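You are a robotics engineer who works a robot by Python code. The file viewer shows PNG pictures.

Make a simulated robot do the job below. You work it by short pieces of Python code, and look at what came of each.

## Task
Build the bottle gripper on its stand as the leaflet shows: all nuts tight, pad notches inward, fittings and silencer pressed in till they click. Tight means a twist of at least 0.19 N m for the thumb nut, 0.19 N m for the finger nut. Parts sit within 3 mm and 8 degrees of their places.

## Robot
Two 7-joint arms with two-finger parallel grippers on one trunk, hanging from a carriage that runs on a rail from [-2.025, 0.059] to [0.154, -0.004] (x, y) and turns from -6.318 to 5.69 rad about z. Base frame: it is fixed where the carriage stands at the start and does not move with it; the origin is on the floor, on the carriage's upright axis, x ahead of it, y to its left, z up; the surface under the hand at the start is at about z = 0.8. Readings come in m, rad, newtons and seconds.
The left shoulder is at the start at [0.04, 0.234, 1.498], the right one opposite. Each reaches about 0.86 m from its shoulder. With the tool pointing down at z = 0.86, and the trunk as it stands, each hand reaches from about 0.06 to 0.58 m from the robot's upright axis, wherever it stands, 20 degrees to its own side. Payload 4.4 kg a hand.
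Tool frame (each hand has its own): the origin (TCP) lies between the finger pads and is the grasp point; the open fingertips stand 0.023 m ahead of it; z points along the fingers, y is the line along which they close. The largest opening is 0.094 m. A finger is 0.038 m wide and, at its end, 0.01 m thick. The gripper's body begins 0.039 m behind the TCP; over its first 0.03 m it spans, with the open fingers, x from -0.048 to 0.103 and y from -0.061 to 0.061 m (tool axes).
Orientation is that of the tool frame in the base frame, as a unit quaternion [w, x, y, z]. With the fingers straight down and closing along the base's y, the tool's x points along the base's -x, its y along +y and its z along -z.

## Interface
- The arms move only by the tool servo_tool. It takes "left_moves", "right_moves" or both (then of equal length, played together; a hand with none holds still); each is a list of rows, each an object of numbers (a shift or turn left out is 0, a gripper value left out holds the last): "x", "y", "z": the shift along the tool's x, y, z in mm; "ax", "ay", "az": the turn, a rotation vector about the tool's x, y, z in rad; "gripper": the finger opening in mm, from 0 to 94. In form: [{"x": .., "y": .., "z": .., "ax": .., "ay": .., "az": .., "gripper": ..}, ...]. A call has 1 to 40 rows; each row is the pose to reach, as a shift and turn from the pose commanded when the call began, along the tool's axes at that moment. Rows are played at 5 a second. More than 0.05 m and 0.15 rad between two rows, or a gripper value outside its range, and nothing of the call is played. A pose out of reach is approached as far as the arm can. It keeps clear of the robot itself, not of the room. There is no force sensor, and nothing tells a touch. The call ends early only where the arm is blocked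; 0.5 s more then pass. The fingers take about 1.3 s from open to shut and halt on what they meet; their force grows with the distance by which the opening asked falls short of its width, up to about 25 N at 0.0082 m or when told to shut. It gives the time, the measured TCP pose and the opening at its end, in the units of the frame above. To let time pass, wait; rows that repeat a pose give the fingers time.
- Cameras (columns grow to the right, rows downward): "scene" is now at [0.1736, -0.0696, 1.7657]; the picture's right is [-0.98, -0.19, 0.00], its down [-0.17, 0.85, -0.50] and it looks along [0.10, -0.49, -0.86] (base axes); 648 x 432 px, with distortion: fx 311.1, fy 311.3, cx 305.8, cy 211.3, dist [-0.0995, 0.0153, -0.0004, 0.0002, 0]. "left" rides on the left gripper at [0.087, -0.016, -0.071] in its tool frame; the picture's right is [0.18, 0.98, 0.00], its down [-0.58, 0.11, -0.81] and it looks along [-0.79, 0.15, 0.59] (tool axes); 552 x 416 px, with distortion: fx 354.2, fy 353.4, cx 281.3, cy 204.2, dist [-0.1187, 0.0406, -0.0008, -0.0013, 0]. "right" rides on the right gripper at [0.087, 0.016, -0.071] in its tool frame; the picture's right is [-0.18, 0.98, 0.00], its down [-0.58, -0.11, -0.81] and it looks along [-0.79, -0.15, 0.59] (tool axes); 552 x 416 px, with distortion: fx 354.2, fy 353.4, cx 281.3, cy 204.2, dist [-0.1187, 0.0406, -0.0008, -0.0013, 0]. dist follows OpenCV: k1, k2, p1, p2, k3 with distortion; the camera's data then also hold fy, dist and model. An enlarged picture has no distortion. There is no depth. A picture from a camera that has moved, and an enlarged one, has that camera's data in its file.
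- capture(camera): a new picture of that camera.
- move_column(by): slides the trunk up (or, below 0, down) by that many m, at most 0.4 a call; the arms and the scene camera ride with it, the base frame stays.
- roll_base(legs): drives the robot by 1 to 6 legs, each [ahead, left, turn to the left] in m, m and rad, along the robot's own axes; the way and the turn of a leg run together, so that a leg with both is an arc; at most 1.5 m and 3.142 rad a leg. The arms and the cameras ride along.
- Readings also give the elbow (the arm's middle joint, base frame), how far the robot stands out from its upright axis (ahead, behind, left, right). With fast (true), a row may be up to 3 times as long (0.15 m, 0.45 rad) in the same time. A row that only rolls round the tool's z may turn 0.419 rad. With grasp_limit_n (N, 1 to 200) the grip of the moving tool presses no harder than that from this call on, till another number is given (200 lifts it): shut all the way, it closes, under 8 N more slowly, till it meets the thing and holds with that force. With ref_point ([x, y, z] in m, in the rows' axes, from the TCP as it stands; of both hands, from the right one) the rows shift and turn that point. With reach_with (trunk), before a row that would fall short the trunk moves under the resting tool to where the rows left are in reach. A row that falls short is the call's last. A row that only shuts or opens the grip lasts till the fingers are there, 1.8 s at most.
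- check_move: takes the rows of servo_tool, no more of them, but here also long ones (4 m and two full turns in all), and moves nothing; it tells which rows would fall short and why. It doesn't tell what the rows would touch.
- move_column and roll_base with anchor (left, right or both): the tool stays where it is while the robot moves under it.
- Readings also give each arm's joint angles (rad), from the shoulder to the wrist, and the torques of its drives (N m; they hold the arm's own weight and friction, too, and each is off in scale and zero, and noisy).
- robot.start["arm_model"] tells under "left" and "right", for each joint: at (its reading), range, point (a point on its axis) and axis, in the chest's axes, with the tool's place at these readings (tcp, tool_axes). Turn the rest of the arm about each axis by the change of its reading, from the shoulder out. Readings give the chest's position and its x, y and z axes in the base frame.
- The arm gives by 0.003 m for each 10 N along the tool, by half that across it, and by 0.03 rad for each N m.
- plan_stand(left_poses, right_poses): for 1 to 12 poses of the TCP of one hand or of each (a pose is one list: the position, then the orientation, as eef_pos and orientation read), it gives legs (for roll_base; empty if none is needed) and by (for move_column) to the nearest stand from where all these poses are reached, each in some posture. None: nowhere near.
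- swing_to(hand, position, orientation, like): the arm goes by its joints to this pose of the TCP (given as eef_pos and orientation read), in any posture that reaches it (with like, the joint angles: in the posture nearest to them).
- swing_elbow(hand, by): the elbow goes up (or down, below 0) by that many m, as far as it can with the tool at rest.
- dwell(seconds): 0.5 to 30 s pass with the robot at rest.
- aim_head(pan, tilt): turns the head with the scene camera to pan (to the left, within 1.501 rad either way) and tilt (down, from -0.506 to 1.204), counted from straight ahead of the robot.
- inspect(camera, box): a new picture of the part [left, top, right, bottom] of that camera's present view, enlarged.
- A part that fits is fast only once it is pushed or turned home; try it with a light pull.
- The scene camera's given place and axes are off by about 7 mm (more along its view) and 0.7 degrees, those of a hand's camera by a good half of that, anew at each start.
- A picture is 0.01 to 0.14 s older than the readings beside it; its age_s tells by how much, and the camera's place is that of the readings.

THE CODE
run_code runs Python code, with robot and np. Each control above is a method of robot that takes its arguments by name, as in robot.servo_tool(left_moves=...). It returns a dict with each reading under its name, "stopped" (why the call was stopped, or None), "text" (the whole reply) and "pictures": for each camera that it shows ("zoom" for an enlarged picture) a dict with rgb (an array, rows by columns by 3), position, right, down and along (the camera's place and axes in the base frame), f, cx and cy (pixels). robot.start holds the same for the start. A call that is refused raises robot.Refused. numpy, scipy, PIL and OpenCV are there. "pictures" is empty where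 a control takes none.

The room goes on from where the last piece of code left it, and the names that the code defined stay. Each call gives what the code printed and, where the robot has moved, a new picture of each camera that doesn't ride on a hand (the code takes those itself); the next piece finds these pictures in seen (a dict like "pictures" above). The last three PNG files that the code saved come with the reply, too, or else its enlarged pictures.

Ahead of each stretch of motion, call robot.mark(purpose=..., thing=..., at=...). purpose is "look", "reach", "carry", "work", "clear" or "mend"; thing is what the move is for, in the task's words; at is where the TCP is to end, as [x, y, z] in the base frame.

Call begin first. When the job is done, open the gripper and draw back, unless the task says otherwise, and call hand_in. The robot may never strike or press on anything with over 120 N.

Request:
begin()

```text
The code runs in /workdir/runs/start0.
time_s: 0.0
left_eef_pos: [0.3772, -0.0323, 1.0933]
left_orientation: [0.0, 0.0, 1.0, 0.001]
left_gripper_width: 0.094
left_joint angles: [0.251, -0.093, -0.724, 1.763, 0.108, -2.011, 0.77]
left_joint torques: [15.29, -9.67, 1.53, 9.06, 0.09, 0.03, -0.07]
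left_elbow: [0.1544, 0.1801, 1.1462]
right_eef_pos: [0.2957, -0.4132, 1.0851]
right_orientation: [0.0, 0.0, 1.0, 0.0]
right_gripper_width: 0.0942
right_joint angles: [-0.302, 0.552, 0.206, 2.114, 0.607, -1.833, 0.127]
right_joint torques: [4.83, 7.31, 4.87, 5.27, 0.23, 0.07, -0.07]
right_elbow: [-0.0264, -0.4354, 1.1869]
trunk travel left (down, up): [-0.635, 0.135]
robot x, y, heading: [0.0068, 0.0016, -0.001]
stands out: [0.434, 0.094, 0.297, 0.508]
chest position: [-0.0, -0.0002, 1.4988]
chest axes: [[1.0, 0.0, 0.0], [0.0, 1.0, 0.0], [0.0, 0.0, 1.0]]
head pan, tilt: [-1.377, 1.044]
at 0 s; pictures: scene
```

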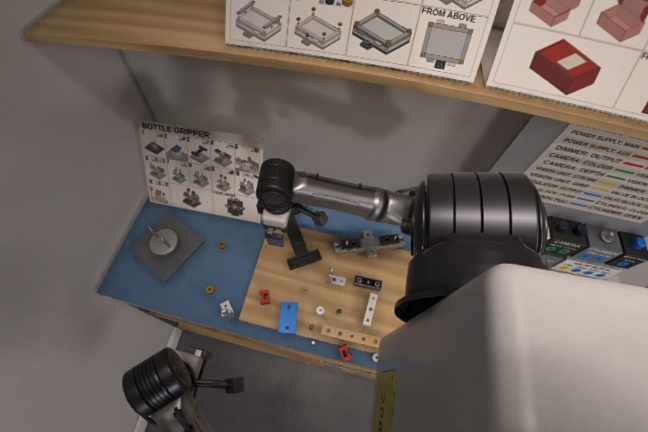

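```python
import numpy as np
print(robot.start.keys())
print(robot.start['text'])
print(robot.start['arm_model'])
p=robot.start['pictures']['scene']
print({k:v for k,v in p.items() if k!='rgb'})
r=robot.inspect(camera='scene',box=[130,110,280,225])
print(r['text'])
print({k:v for k,v in r['pictures']['zoom'].items() if k!='rgb'}, r['pictures']['zoom']['rgb'].shape)
r2=robot.inspect(camera='scene',box=[230,220,410,380])
r3=robot.inspect(camera='scene',box=[90,190,270,340])
```

```text
dict_keys(['stopped', 'text', 'time_s', 'left_eef_pos', 'left_orientation', 'left_gripper_width', 'left_joint angles', 'left_joint torques', 'left_elbow', 'right_eef_pos', 'right_orientation', 'right_gripper_width', 'right_joint angles', 'right_joint torques', 'right_elbow', 'trunk travel left (down, up)', 'robot x, y, heading', 'stands out', 'chest position', 'chest axes', 'head pan, tilt', 'pictures', 'arm_model'])
time_s: 0.0
left_eef_pos: [0.3772, -0.0323, 1.0933]
left_orientation: [0.0, 0.0, 1.0, 0.001]
left_gripper_width: 0.094
left_joint angles: [0.251, -0.093, -0.724, 1.763, 0.108, -2.011, 0.77]
left_joint torques: [15.29, -9.67, 1.53, 9.06, 0.09, 0.03, -0.07]
left_elbow: [0.1544, 0.1801, 1.1462]
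right_eef_pos: [0.2957, -0.4132, 1.0851]
right_orientation: [0.0, 0.0, 1.0, 0.0]
right_gripper_width: 0.0942
right_joint angles: [-0.302, 0.552, 0.206, 2.114, 0.607, -1.833, 0.127]
right_joint torques: [4.83, 7.31, 4.87, 5.27, 0.23, 0.07, -0.07]
right_elbow: [-0.0264, -0.4354, 1.1869]
trunk travel left (down, up): [-0.635, 0.135]
robot x, y, heading: [0.0068, 0.0016, -0.001]
stands out: [0.434, 0.094, 0.297, 0.508]
chest position: [-0.0, -0.0002, 1.4988]
chest axes: [[1.0, 0.0, 0.0], [0.0, 1.0, 0.0], [0.0, 0.0, 1.0]]
head pan, tilt: [-1.377, 1.044]
{'left': {'at': [0.25045, -0.09233, -0.72361, 1.76296, 0.10751, -2.00975, 0.76899], 'range': [[-1.15192, 2.96706], [-0.40143, 2.56563], [-2.56563, 2.56563], [0.03491, 2.51327], [-2.86234, 2.86234], [-2.00713, 2.00713], [-3.00197, 3.00197]], 'point': [[0.04, 0.1614, 0.0], [0.04, 0.2344, 0.0], [0.0677, 0.224, -0.1084], [0.1547, 0.1792, -0.3536], [0.2343, 0.1069, -0.3375], [0.3783, -0.0325, -0.2435], [0.3783, -0.0325, -0.2985]], 'axis': [[0.0, -1.0, 0.0], [0.9688, 0.0, 0.2479], [-0.2468, 0.0922, 0.9647], [-0.6585, -0.7463, -0.0971], [-0.6507, 0.6295, -0.4246], [-0.6953, -0.7187, 0.0], [0.0004, -0.0003, 1.0]], 'slides': [False, False, False, False, False, False, False], 'tcp': [0.3782, -0.0324, -0.4055], 'tool_axes': [[-1.0, -0.0002, 0.0004], [-0.0002, 1.0, 0.0003], [-0.0004, 0.0003, -1.0]]}, 'right': {'at': [-0.30229, 0.5524, 0.2056, 2.11377, 0.6072, -1.83172, 0.12706], 'range': [[-1.15192, 2.96706], [-0.40143, 2.56563], [-2.56563, 2.56563], [0.03491, 2.51327], [-2.86234, 2.86234], [-2.00713, 2.00713], [-3.00197, 3.00197]], 'point': [[0.04, -0.1614, 0.0], [0.04, -0.2343, 0.0], [0.0115, -0.2933, -0.0913], [-0.0247, -0.4363, -0.3102], [0.084, -0.4404, -0.3082], [0.2961, -0.4133, -0.2511], [0.2961, -0.4133, -0.3061]], 'axis': [[0.0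, -1.0, 0.0], [-0.9547, 0.0, 0.2977], [-0.2534, -0.5247, -0.8127], [-0.042, -0.8333, 0.5512], [0.9584, 0.1223, 0.258], [0.1266, -0.9919, -0.0001], [-0.0001, 0.0001, -1.0]], 'slides': [False, False, False, False, False, False, False], 'tcp': [0.2961, -0.4133, -0.4131], 'tool_axes': [[-1.0, 0.0001, 0.0001], [0.0001, 1.0, 0.0001], [-0.0001, 0.0001, -1.0]]}}
{'position': array([ 0.1736, -0.0696,  1.7657]), 'right': array([-0.9813, -0.1923,  0.    ]), 'down': array([-0.1663,  0.8484, -0.5026]), 'along': array([ 0.0967, -0.4932, -0.8645]), 'f': 311.1, 'cx': 305.8, 'cy': 211.3, 'fy': 311.3, 'dist': array([-0.0995,  0.0153, -0.0004,  0.0002,  0.    ]), 'model': 'radial', 'age_s': 0.025}
3.64 times; it has an f, cx and cy of its own
{'position': array([ 0.1736, -0.0696,  1.7657]), 'right': array([-0.9813, -0.1923,  0.    ]), 'down': array([-0.1663,  0.8484, -0.5026]), 'along': array([ 0.0967, -0.4932, -0.8645]), 'f': 1132.2, 'cx': 705.2, 'cy': 384.5, 'age_s': 0.025} (436, 648, 3)
at 0 s; pictures: 002_zoom.png, 003_zoom.png, 004_zoom.png
```

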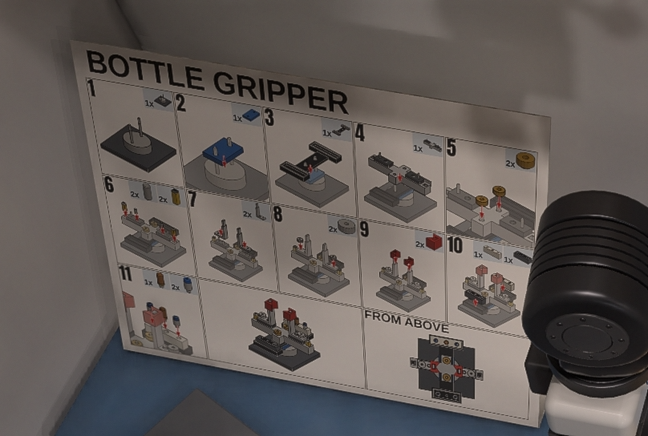

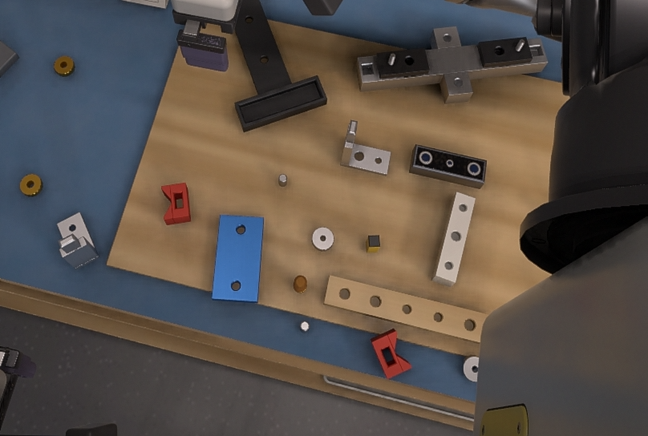

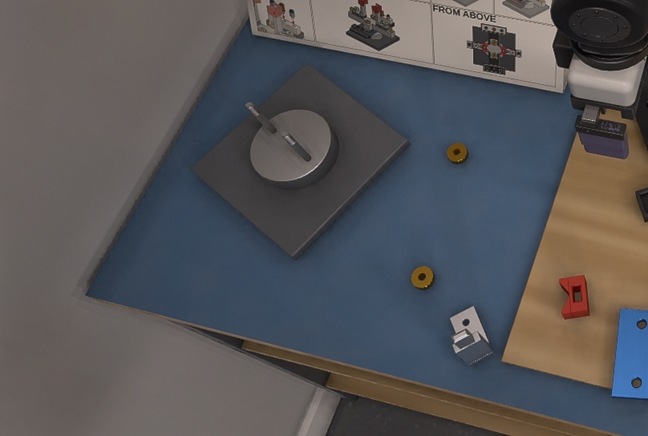

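```python
from PIL import Image
import cv2
def zoom(cam,box,name=None,scale=2):
    r=robot.inspect(camera=cam,box=box)
    z=r['pictures']['zoom']
    if name:
        im=Image.fromarray(z['rgb']); im=im.resize((int(im.width*scale),int(im.height*scale)),Image.LANCZOS); im.save(name)
    return z
z1=zoom('scene',[138,124,210,172],'a.png')
z2=zoom('scene',[195,130,267,178],'b.png')
z3=zoom('scene',[140,160,212,208],'c.png')
print(z1['f'],z1['rgb'].shape)
```

```text
2601.9 (436, 648, 3)
at 0 s; pictures: a.png, b.png, c.png
```

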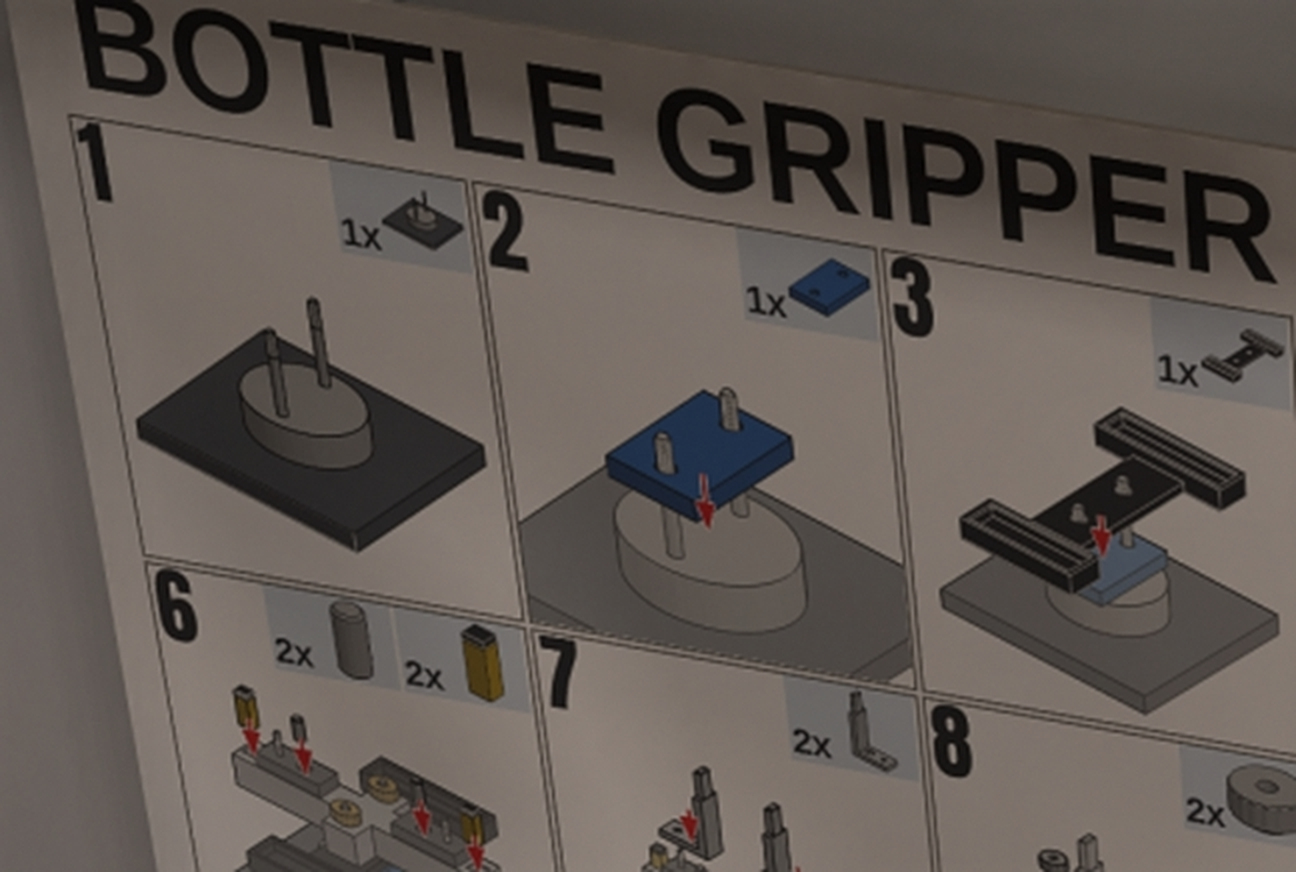

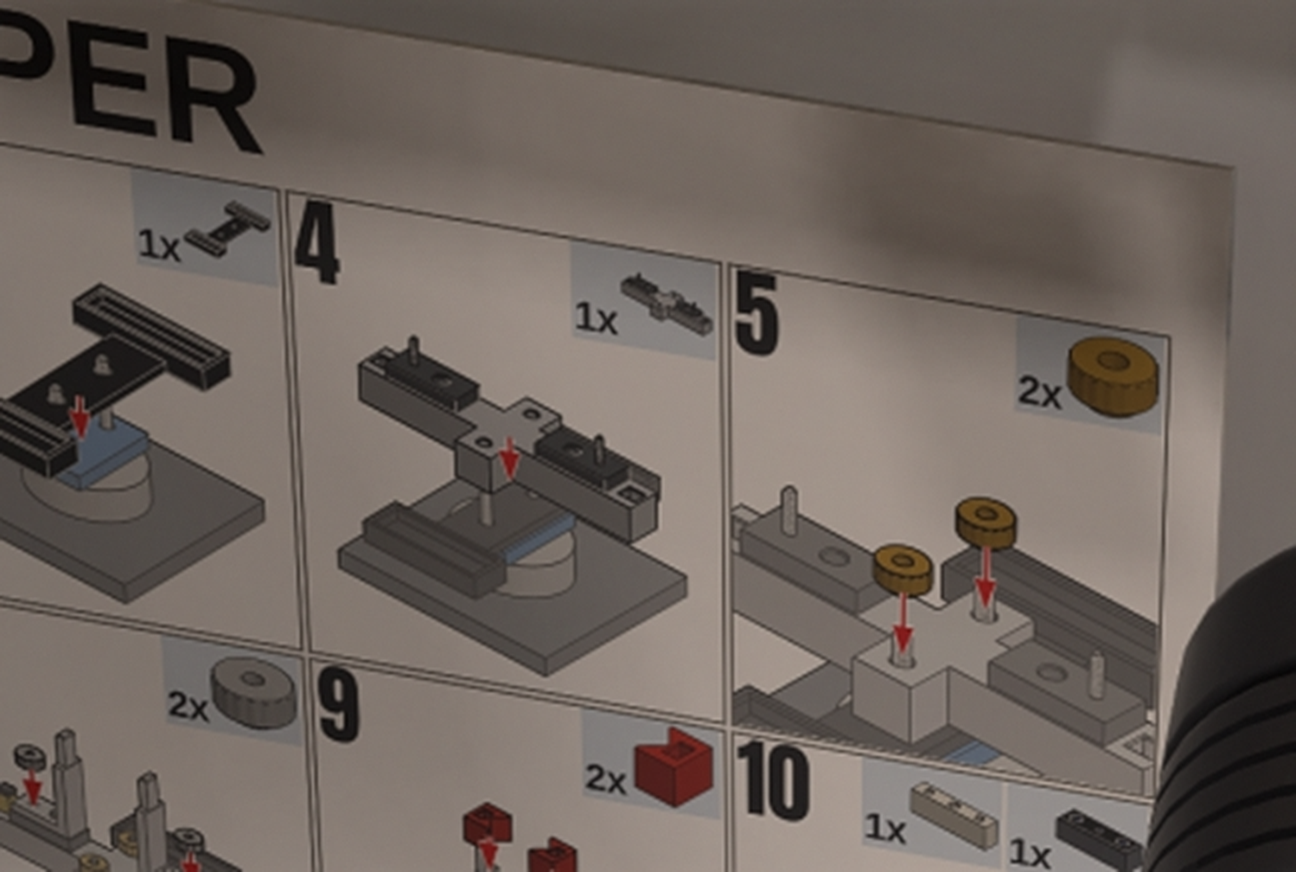

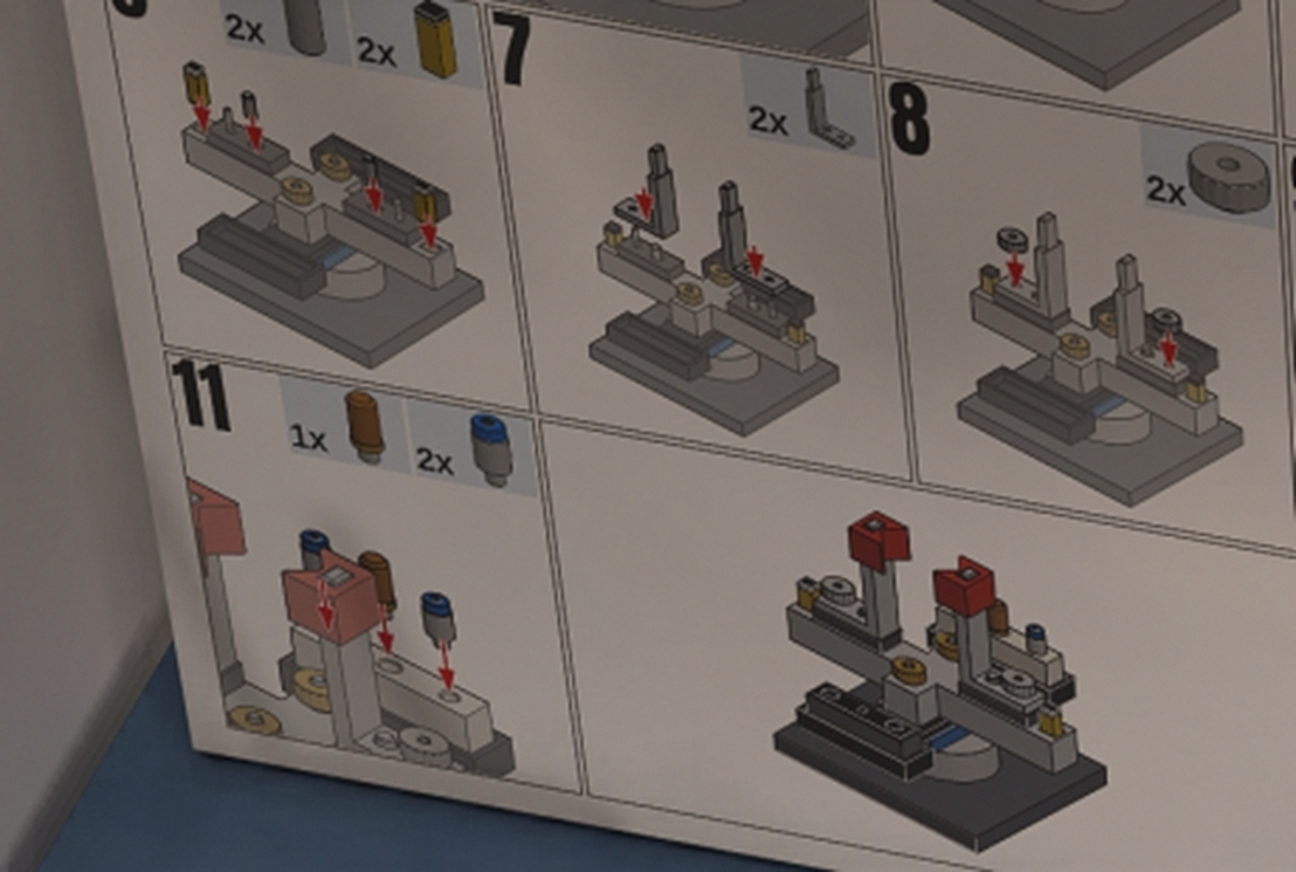

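```python
z1=zoom('scene',[200,162,272,210],'a.png')
z2=zoom('scene',[212,190,260,222],'b.png')
L=robot.capture(camera='left')['pictures']['left']; R=robot.capture(camera='right')['pictures']['right']
Image.fromarray(np.hstack([L['rgb'],R['rgb']])).save('c.png')
```

```text
at 0 s; pictures: a.png, b.png, c.png
```

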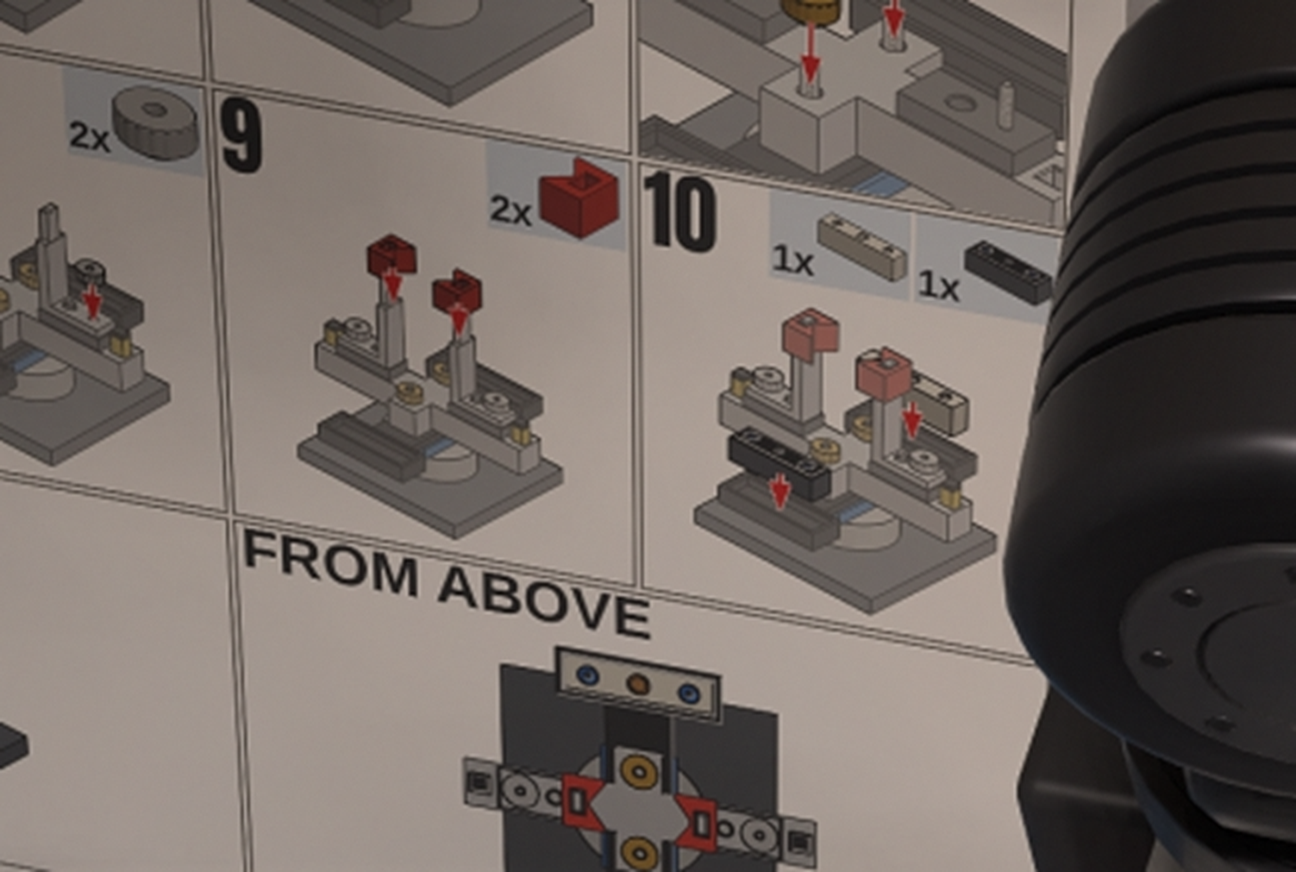

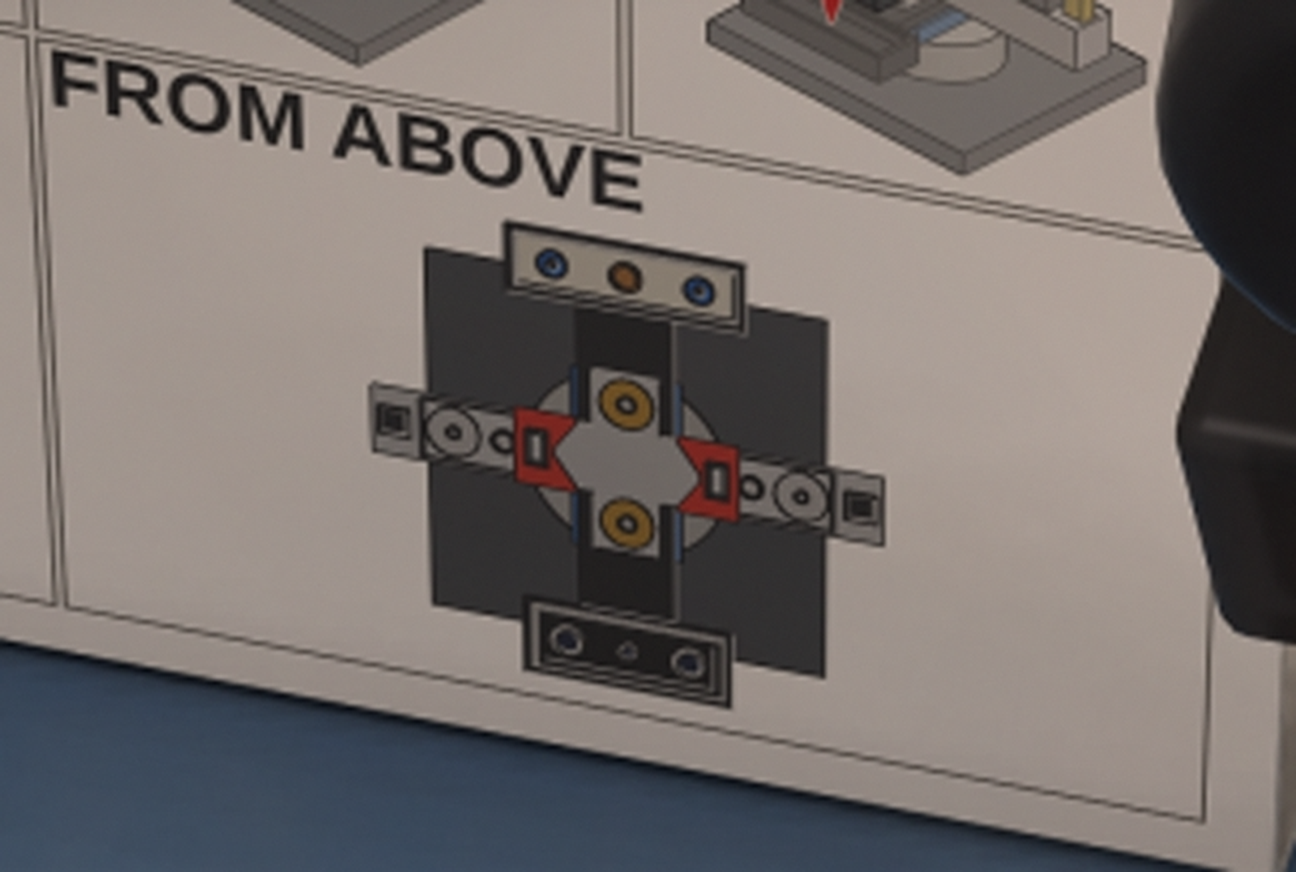

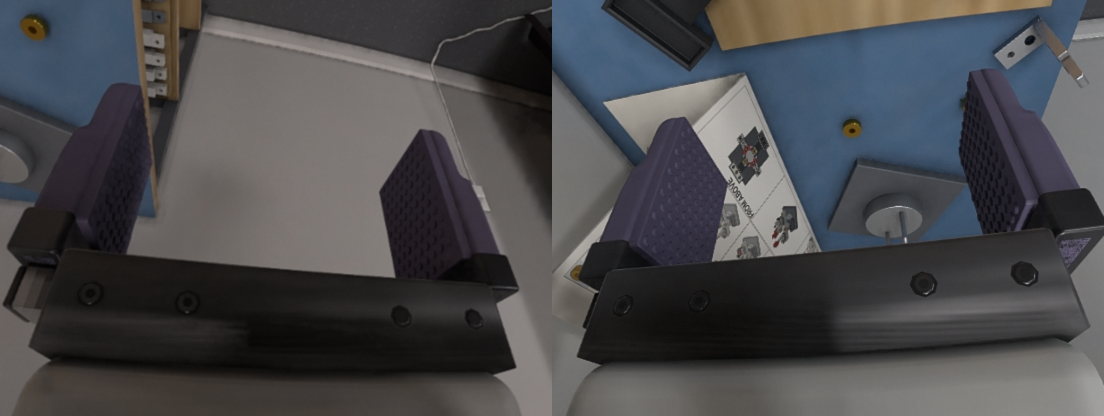

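```python
from scipy.spatial.transform import Rotation as Rot
np.set_printoptions(precision=4,suppress=True,linewidth=160)
def ray(p,u,v):
    f=p['f']; fy=p.get('fy',f)
    if 'dist' in p and p['dist'] is not None:
        K=np.array([[f,0,p['cx']],[0,fy,p['cy']],[0,0,1.]])
        xy=cv2.undistortPointsIter(np.array([[[u,v]]],float),K,np.array(p['dist'],float),None,None,(3,50,1e-9))[0,0]
    else: xy=np.array([(u-p['cx'])/f,(v-p['cy'])/fy])
    d=np.array(p['along'])+xy[0]*np.array(p['right'])+xy[1]*np.array(p['down'])
    return np.array(p['position']),d/np.linalg.norm(d)
def onz(p,u,v,z):
    o,d=ray(p,u,v); return o+d*(z-o[2])/d[2]
def proj(p,X):
    X=np.atleast_2d(X)-np.array(p['position'])
    c=np.stack([X@p['right'],X@p['down'],X@p['along']],1)
    x=c[:,0]/c[:,2]; y=c[:,1]/c[:,2]
    if 'dist' in p and p['dist'] is not None:
        k1,k2,p1,p2,k3=p['dist']; r2=x*x+y*y; s=1+k1*r2+k2*r2*r2+k3*r2**3
        x,y=x*s+2*p1*x*y+p2*(r2+2*x*x), y*s+p1*(r2+2*y*y)+2*p2*x*y
    return np.stack([p['f']*x+p['cx'],p.get('fy',p['f'])*y+p['cy']],1)
def tri(obs):
    A=np.zeros((3,3)); b=np.zeros(3)
    rs=[ray(*o) for o in obs]
    for o,d in rs:
        M=np.eye(3)-np.outer(d,d); A+=M; b+=M@o
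    X=np.linalg.solve(A,b)
    return X,[np.linalg.norm((np.eye(3)-np.outer(d,d))@(X-o)) for o,d in rs]
S0=robot.start['pictures']['scene']
for n,(u,v) in dict(benchFL=(98,292),benchBL=(148,203),benchF=(375,368),stand=(163,243),nut1=(221,245),nut2=(209,290),fing=(226,308),pad=(264,297),blue=(288,317),H=(303,259),cross=(368,243),leafR=(262,225),matFL=(239,320),rack=(350,337),pad2=(345,353),nutf=(376,357)).items():
    print(n,onz(S0,u,v,0.8))
print(tri([(S0,221,245),(R,851-552,127)]))
print(tri([(S0,209,290),(L,34,26)]))
```

```text
benchFL [ 0.8896 -0.1904  0.8   ]
benchBL [ 0.8687 -0.542   0.8   ]
benchF [-0.0107 -0.1524  0.8   ]
stand [ 0.7425 -0.4008  0.8   ]
nut1 [ 0.5395 -0.4347  0.8   ]
nut2 [ 0.5277 -0.2778  0.8   ]
fing [ 0.4569 -0.2347  0.8   ]
pad [ 0.3502 -0.292   0.8   ]
blue [ 0.2633 -0.2469  0.8   ]
H [ 0.2557 -0.4399  0.8   ]
cross [ 0.0497 -0.5388  0.8   ]
leafR [ 0.4217 -0.5364  0.8   ]
matFL [ 0.4069 -0.2082  0.8   ]
rack [ 0.071  -0.2245  0.8   ]
pad2 [ 0.0793 -0.1775  0.8   ]
nutf [-0.0105 -0.1826  0.8   ]
(array([ 0.5438, -0.4373,  0.7807]), [np.float64(0.0049628262407111585), np.float64(0.0049628262407111065)])
(array([ 0.5272, -0.2854,  0.7808]), [np.float64(0.008169400386235058), np.float64(0.008169400386235136)])
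at 0 s; pictures: none, as the robot has not moved
```

```python
ZT=0.775
for n,(u,v) in dict(benchFL=(98,292),benchBL=(148,203),back1=(340,210),back2=(400,222),benchF=(375,368),leafL=(148,203),leafR=(262,225)).items():
    print(n,onz(S0,u,v,ZT))
def onx(p,u,v,x,i=0):
    o,d=ray(p,u,v); return o+d*(x-o[i])/d[i]
for x in (0.9,0.95):
    print('shelf corner',onx(S0,25,38,x), onx(S0,125,50,x), onx(S0,52,5,x))
print('leaflet top',onx(S0,140,121,0.885))
z1=zoom('scene',[310,222,418,294],'a.png')
z2=zoom('scene',[290,295,398,367],'b.png')
z3=zoom('scene',[110,205,218,285],'c.png')
```

```text
benchFL [ 0.9081 -0.1935  0.775 ]
benchBL [ 0.8867 -0.5542  0.775 ]
back1 [ 0.1614 -0.6646  0.775 ]
back2 [-0.0611 -0.6565  0.775 ]
benchF [-0.0155 -0.1546  0.775 ]
leafL [ 0.8867 -0.5542  0.775 ]
leafR [ 0.4282 -0.5485  0.775 ]
shelf corner [ 0.9    -0.5725  1.4316] [ 0.9    -0.8381  1.2297] [ 0.9    -0.6848  1.4467]
shelf corner [ 0.95   -0.6071  1.4086] [ 0.95   -0.891   1.1928] [ 0.95   -0.7272  1.4247]
leaflet top [ 0.885  -0.7317  1.0304]
at 0 s; pictures: a.png, b.png, c.png
```

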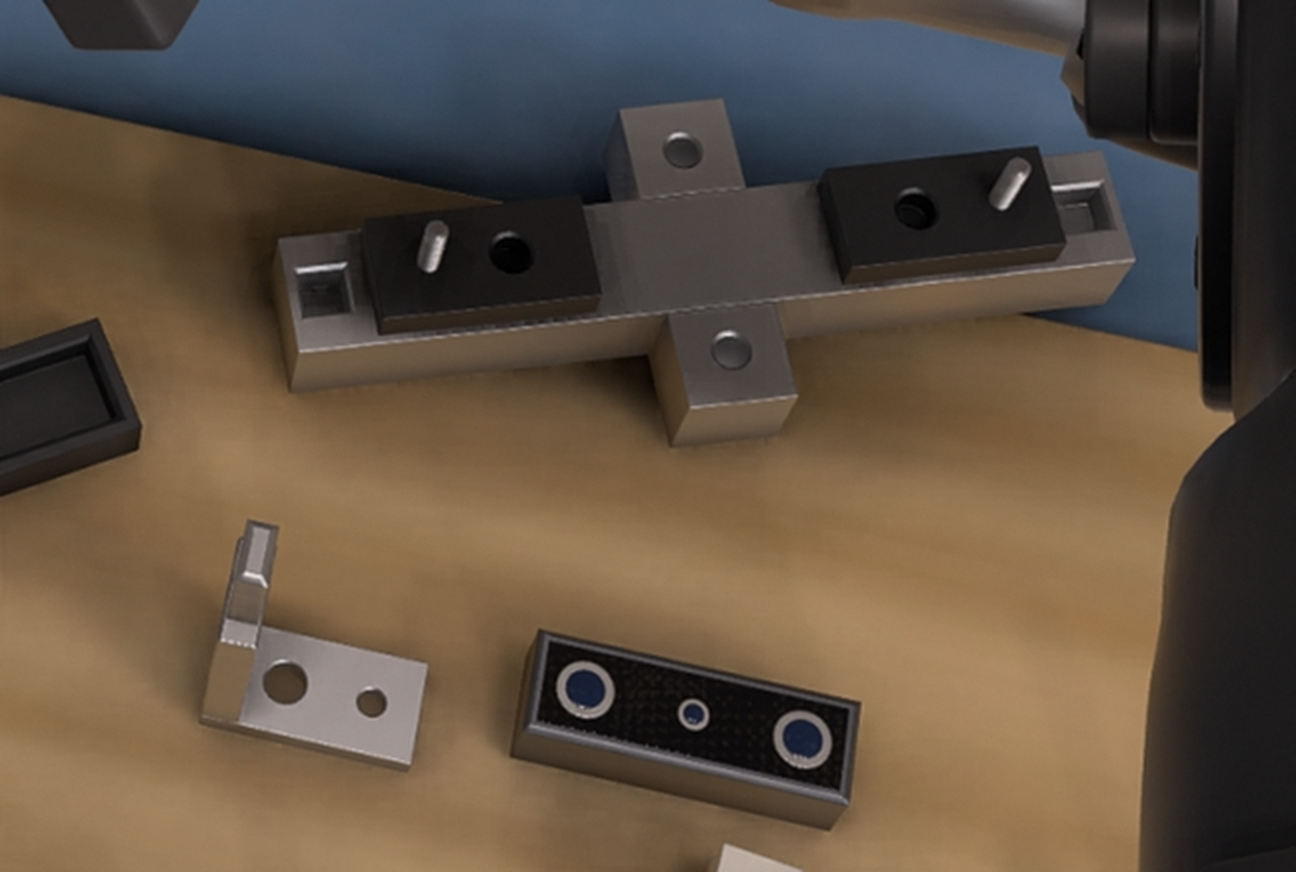

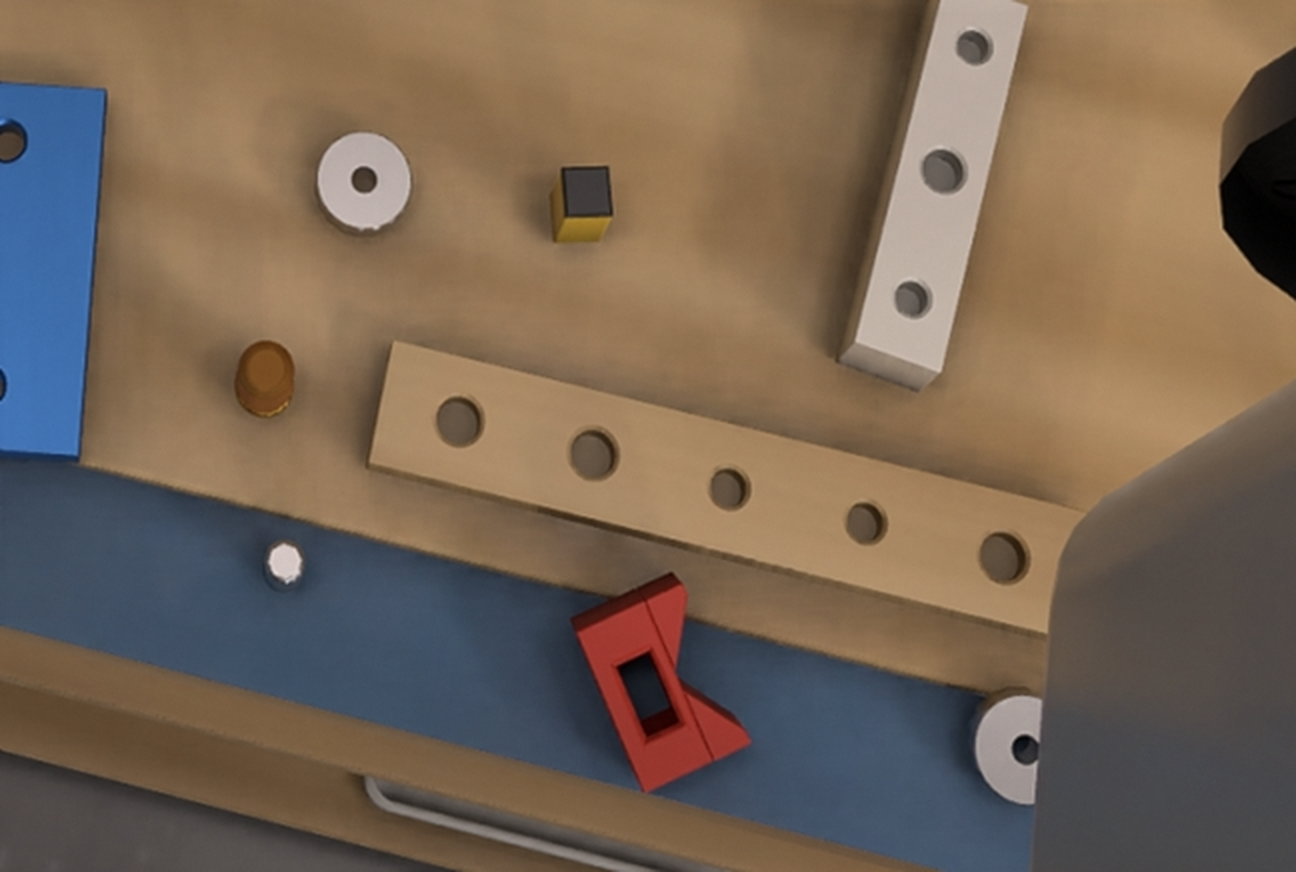

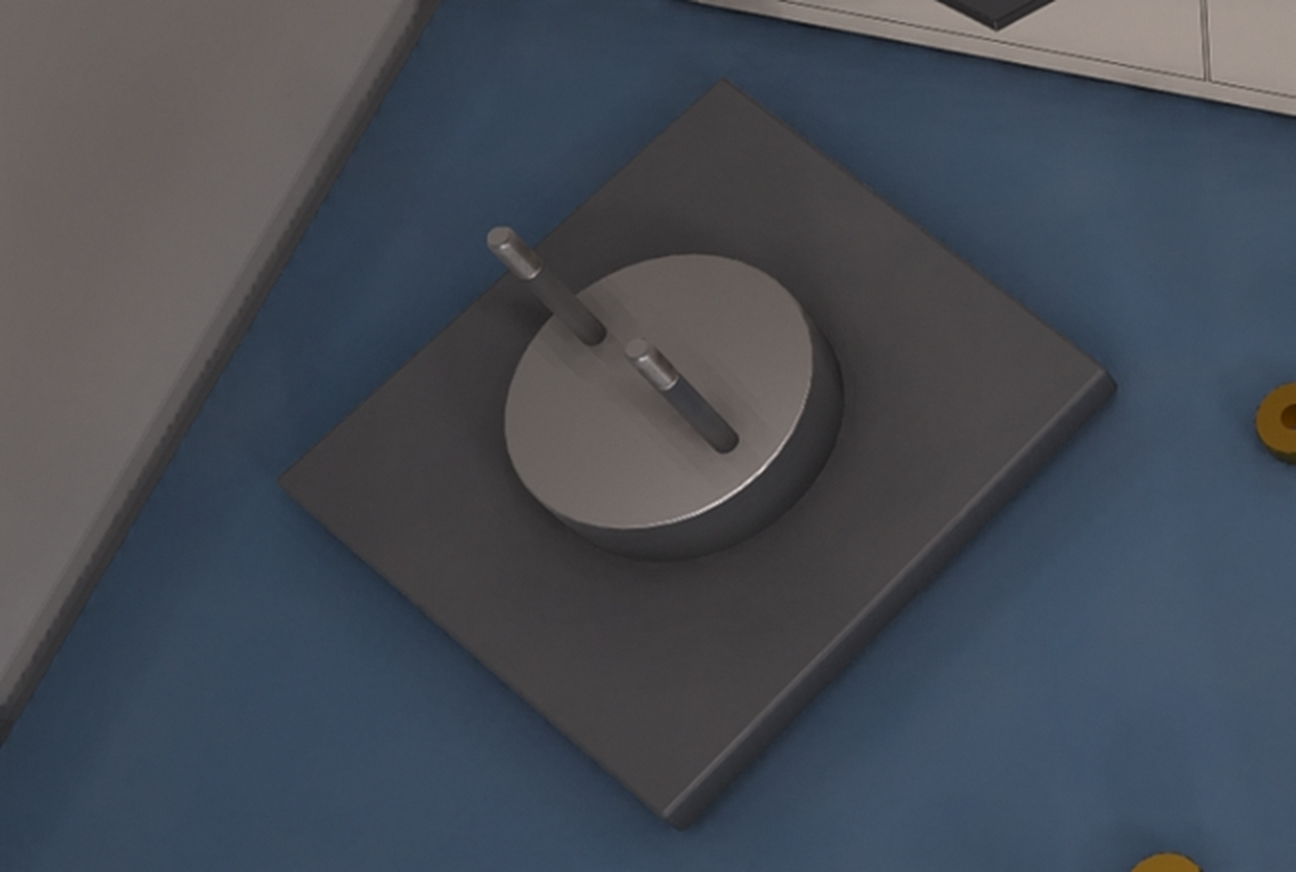

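```python
robot.mark(purpose='reach',thing='blue plate',at=[0.05,-0.37,1.09])
r=robot.roll_base(legs=[[0.15,-0.004,0],[0,0,-1.745]])
print(r['text'])
r=robot.aim_head(pan=0.55,tilt=1.2)
print(r['text'])
```

```text
time_s: 5.5
left_eef_pos: [0.0422, -0.3689, 1.0923]
left_orientation: [0.001, 0.772, 0.635, 0.0]
left_gripper_width: 0.094
left_joint angles: [0.251, -0.093, -0.724, 1.763, 0.106, -2.011, 0.77]
left_joint torques: [15.21, -9.7, 1.41, 8.77, 0.11, 0.05, -0.06]
left_elbow: [0.293, -0.193, 1.143]
right_eef_pos: [-0.3144, -0.2144, 1.0848]
right_orientation: [0.0, 0.773, 0.635, 0.0]
right_gripper_width: 0.0942
right_joint angles: [-0.302, 0.552, 0.206, 2.114, 0.607, -1.831, 0.127]
right_joint torques: [4.91, 7.65, 4.87, 5.26, 0.08, 0.05, -0.03]
right_elbow: [-0.2746, 0.1054, 1.1874]
trunk travel left (down, up): [-0.635, 0.135]
robot x, y, heading: [0.1449, -0.0031, -1.769]
stands out: [0.434, 0.094, 0.297, 0.508]
chest position: [0.1478, -0.0045, 1.4974]
chest axes: [[-0.1945, -0.9809, -0.0001], [0.9809, -0.1945, -0.0001], [0.0001, -0.0001, 1.0]]
head pan, tilt: [-1.377, 1.044]
time_s: 7.8
left_eef_pos: [0.0427, -0.3692, 1.0923]
left_orientation: [0.0, 0.772, 0.635, 0.0]
left_gripper_width: 0.094
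left_joint angles: [0.251, -0.093, -0.724, 1.763, 0.108, -2.011, 0.77]
left_joint torques: [15.39, -10.09, 1.42, 8.85, 0.09, 0.02, -0.1]
left_elbow: [0.2958, -0.1924, 1.1417]
right_eef_pos: [-0.314, -0.2149, 1.0851]
right_orientation: [0.0, 0.773, 0.635, 0.0]
right_gripper_width: 0.0942
right_joint angles: [-0.302, 0.552, 0.206, 2.114, 0.607, -1.833, 0.127]
right_joint torques: [4.89, 7.92, 5.3, 5.02, 0.18, 0.1, -0.01]
right_elbow: [-0.2747, 0.1063, 1.1916]
trunk travel left (down, up): [-0.635, 0.135]
robot x, y, heading: [0.1449, -0.0031, -1.769]
stands out: [0.434, 0.094, 0.297, 0.508]
chest position: [0.1479, -0.0046, 1.4974]
chest axes: [[-0.1937, -0.9811, 0.0], [0.9811, -0.1937, 0.0], [0.0, 0.0, 1.0]]
head pan, tilt: [0.55, 1.201]
at 8 s; pictures: scene
```

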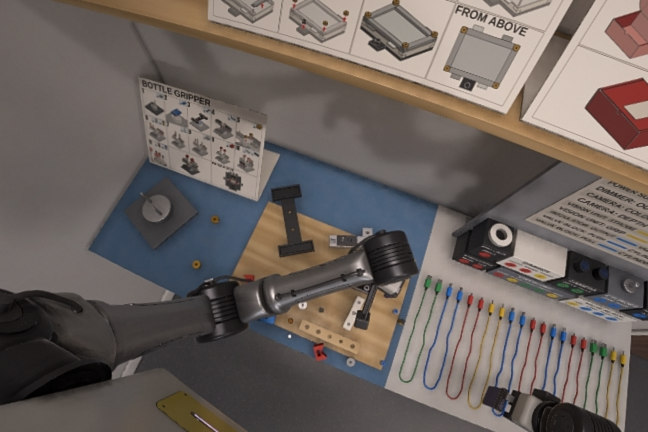

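```python
S1=seen['scene']
print({k:v for k,v in S1.items() if k!='rgb'})
z1=zoom('scene',[310,290,430,385],'a.png')
z2=zoom('scene',[245,175,375,270],'b.png')
L=robot.capture(camera='left')['pictures']['left']; R=robot.capture(camera='right')['pictures']['right']
Image.fromarray(np.hstack([L['rgb'],R['rgb']])).save('c.png')
```

```text
{'position': array([ 0.1381, -0.2166,  1.7555]), 'right': array([-0.9374, -0.3482,  0.    ]), 'down': array([-0.3246,  0.874 , -0.3616]), 'along': array([ 0.1259, -0.339 , -0.9323]), 'f': 311.1, 'cx': 305.8, 'cy': 211.3, 'fy': 311.3, 'dist': array([-0.0995,  0.0153, -0.0004,  0.0002,  0.    ]), 'model': 'radial', 'age_s': 0.053}
at 8 s; pictures: a.png, b.png, c.png
```

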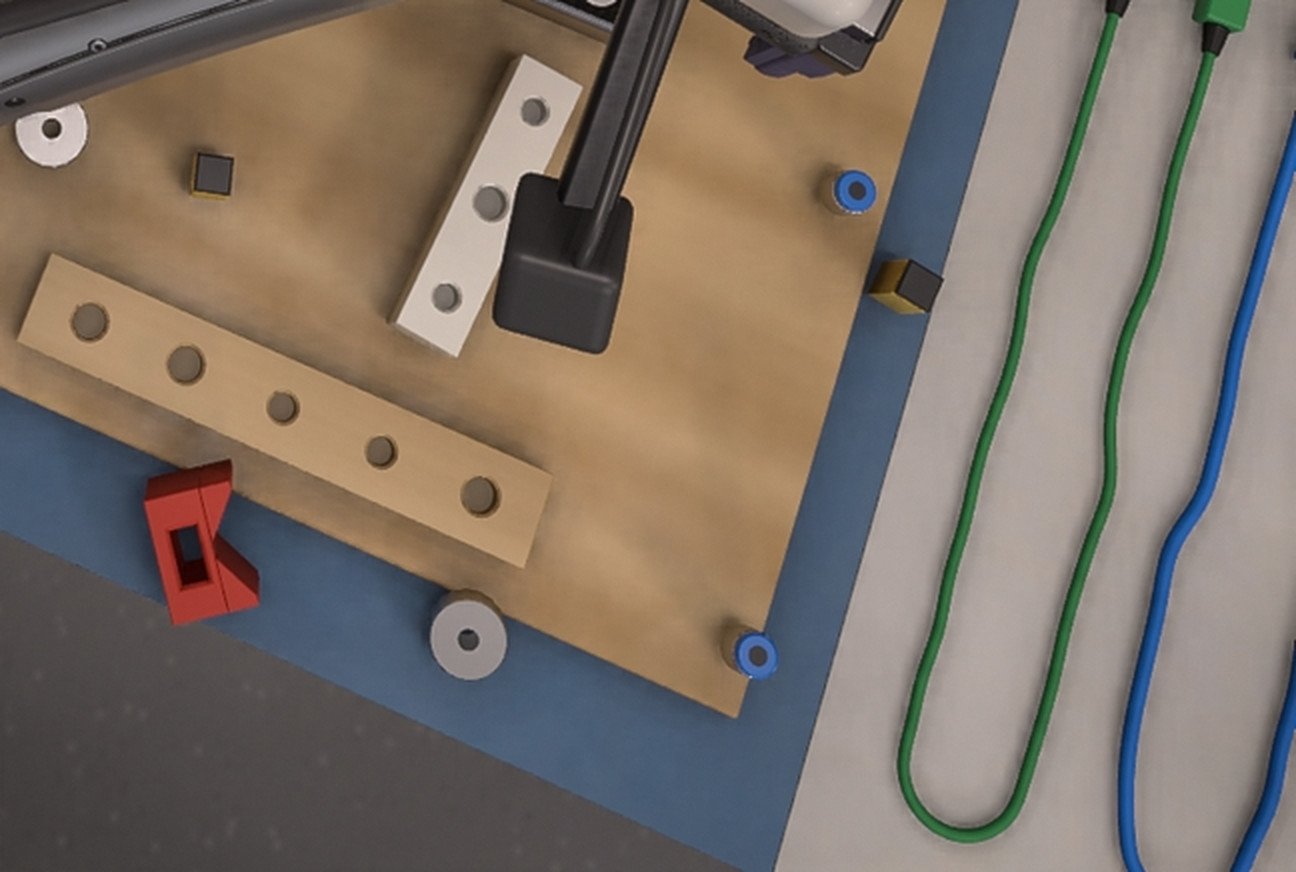

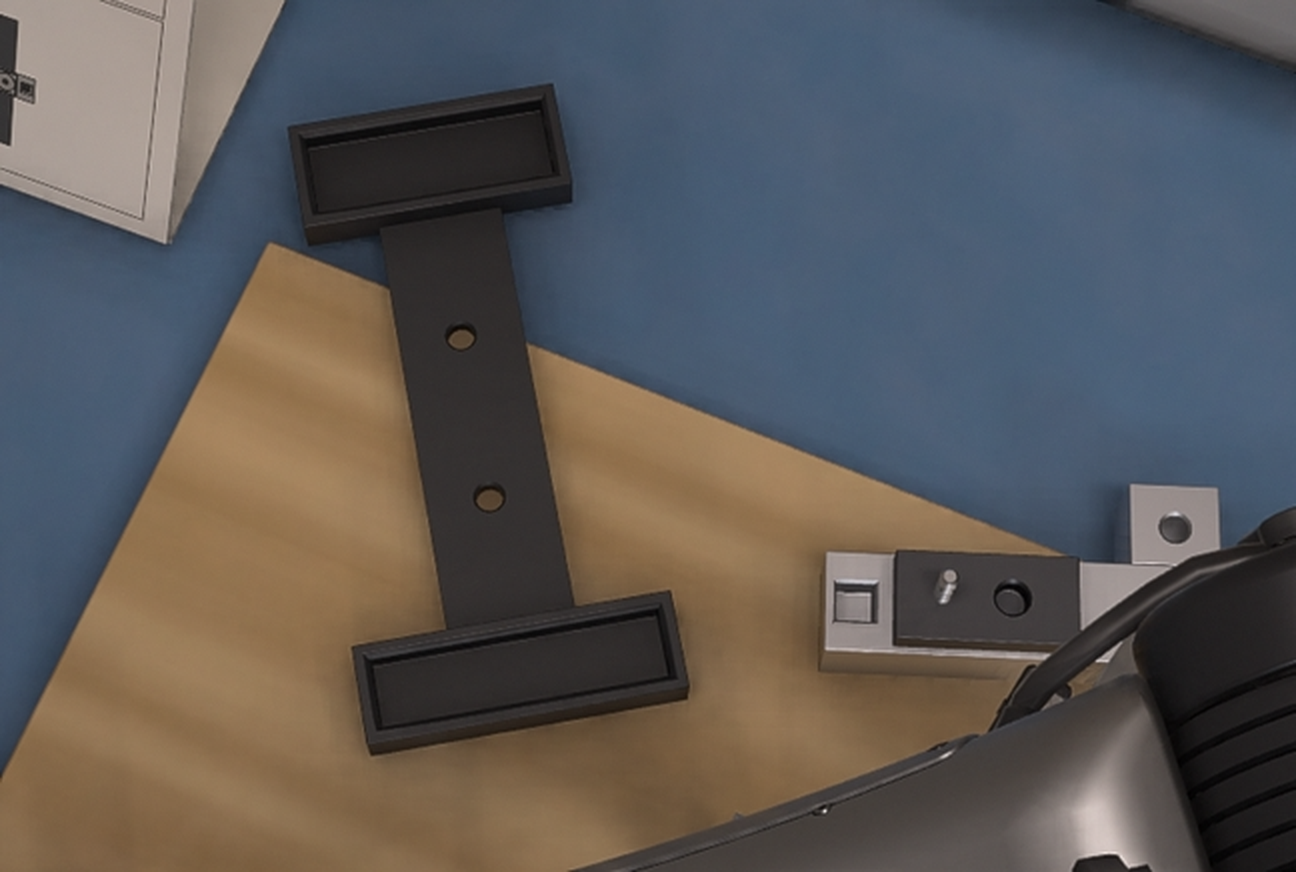

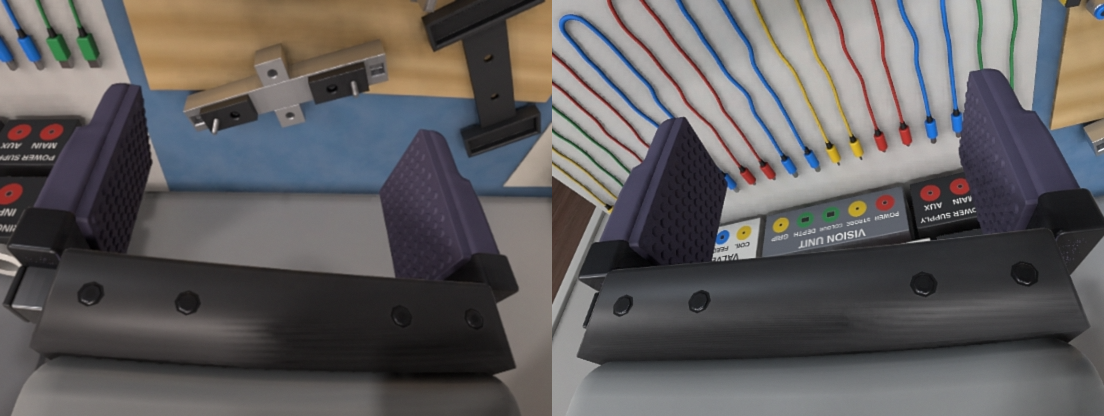

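```python
import time, pickle, os
def hires(cam,box=None,mag=6.0):
    # mosaic of enlarged pictures -> one pinhole picture
    W,H=(648,432) if cam=='scene' else (552,416)
    if box is None: box=[0,0,W,H]
    tw,th=W/mag*0.93,H/mag*0.93
    nx=max(1,int(np.ceil((box[2]-box[0])/(tw*0.9)))); ny=max(1,int(np.ceil((box[3]-box[1])/(th*0.9))))
    if box[2]-box[0]<=tw: nx=1
    if box[3]-box[1]<=th: ny=1
    xs=np.linspace(box[0],box[2]-tw,nx) if nx>1 else [np.clip((box[0]+box[2]-tw)/2,0,W-tw)]
    ys=np.linspace(box[1],box[3]-th,ny) if ny>1 else [np.clip((box[1]+box[3]-th)/2,0,H-th)]
    tiles=[]
    for y in ys:
        for x in xs:
            tiles.append(robot.inspect(camera=cam,box=[int(round(x)),int(round(y)),int(round(x+tw)),int(round(y+th))])['pictures']['zoom'])
    F=(311.1 if cam=='scene' else 354.2)*mag
    x0=min(-t['cx']/t['f'] for t in tiles); x1=max((t['rgb'].shape[1]-t['cx'])/t['f'] for t in tiles)
    y0=min(-t['cy']/t['f'] for t in tiles); y1=max((t['rgb'].shape[0]-t['cy'])/t['f'] for t in tiles)
    cx,cy=-x0*F,-y0*F; w,h=int((x1-x0)*F),int((y1-y0)*F)
    acc=np.zeros((h,w,3),np.float32); ws=np.zeros((h,w),np.float32)
    for t in tiles:
        s=F/t['f']; M=np.array([[s,0,cx-s*t['cx']],[0,s,cy-s*t['cy']]])
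        hh,ww=t['rgb'].shape[:2]
        wt=np.outer(np.minimum(np.arange(hh)+1,hh-np.arange(hh)),np.minimum(np.arange(ww)+1,ww-np.arange(ww))).astype(np.float32)
        wt=cv2.warpAffine(wt,M,(w,h),flags=cv2.INTER_LINEAR)
        acc+=cv2.warpAffine(t['rgb'].astype(np.float32),M,(w,h),flags=cv2.INTER_CUBIC,borderMode=cv2.BORDER_REPLICATE)*wt[...,None]; ws+=wt
    img=np.clip(acc/np.maximum(ws,1e-6)[...,None],0,255).astype(np.uint8)
    t=tiles[0]
    return dict(rgb=img,f=F,cx=cx,cy=cy,position=np.array(t['position']),right=np.array(t['right']),down=np.array(t['down']),along=np.array(t['along']),cam=cam,ntiles=len(tiles))
t0=time.time()
SA=hires('scene',[85,165,440,395])
print(SA['rgb'].shape,SA['ntiles'],time.time()-t0)
Image.fromarray(SA['rgb']).save('a.png')
print(r.keys()); print(r['left_orientation'],r['left_eef_pos'],type(r['left_eef_pos']))
print({k:v for k,v in L.items() if k!='rgb'})
rr=robot.capture(camera='left'); print(rr.keys(), rr['text'])
```

```text
(1510, 2326, 3) 16 17.309377908706665
dict_keys(['stopped', 'text', 'time_s', 'left_eef_pos', 'left_orientation', 'left_gripper_width', 'left_joint angles', 'left_joint torques', 'left_elbow', 'right_eef_pos', 'right_orientation', 'right_gripper_width', 'right_joint angles', 'right_joint torques', 'right_elbow', 'trunk travel left (down, up)', 'robot x, y, heading', 'stands out', 'chest position', 'chest axes', 'head pan, tilt', 'pictures'])
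[0.0, 0.772, 0.635, 0.0] [0.0427, -0.3692, 1.0923] <class 'list'>
{'position': array([ 0.044 , -0.2815,  1.1637]), 'right': array([ 1.    , -0.0091,  0.0008]), 'down': array([-0.006 , -0.5926,  0.8054]), 'along': array([-0.0068, -0.8054, -0.5927]), 'f': 354.2, 'cx': 281.3, 'cy': 204.2, 'fy': 353.4, 'dist': array([-0.1187,  0.0406, -0.0008, -0.0013,  0.    ]), 'model': 'radial', 'age_s': 0.03}
dict_keys(['stopped', 'text', 'taken', 'pictures']) taken
at 8 s; pictures: none, as the robot has not moved
```

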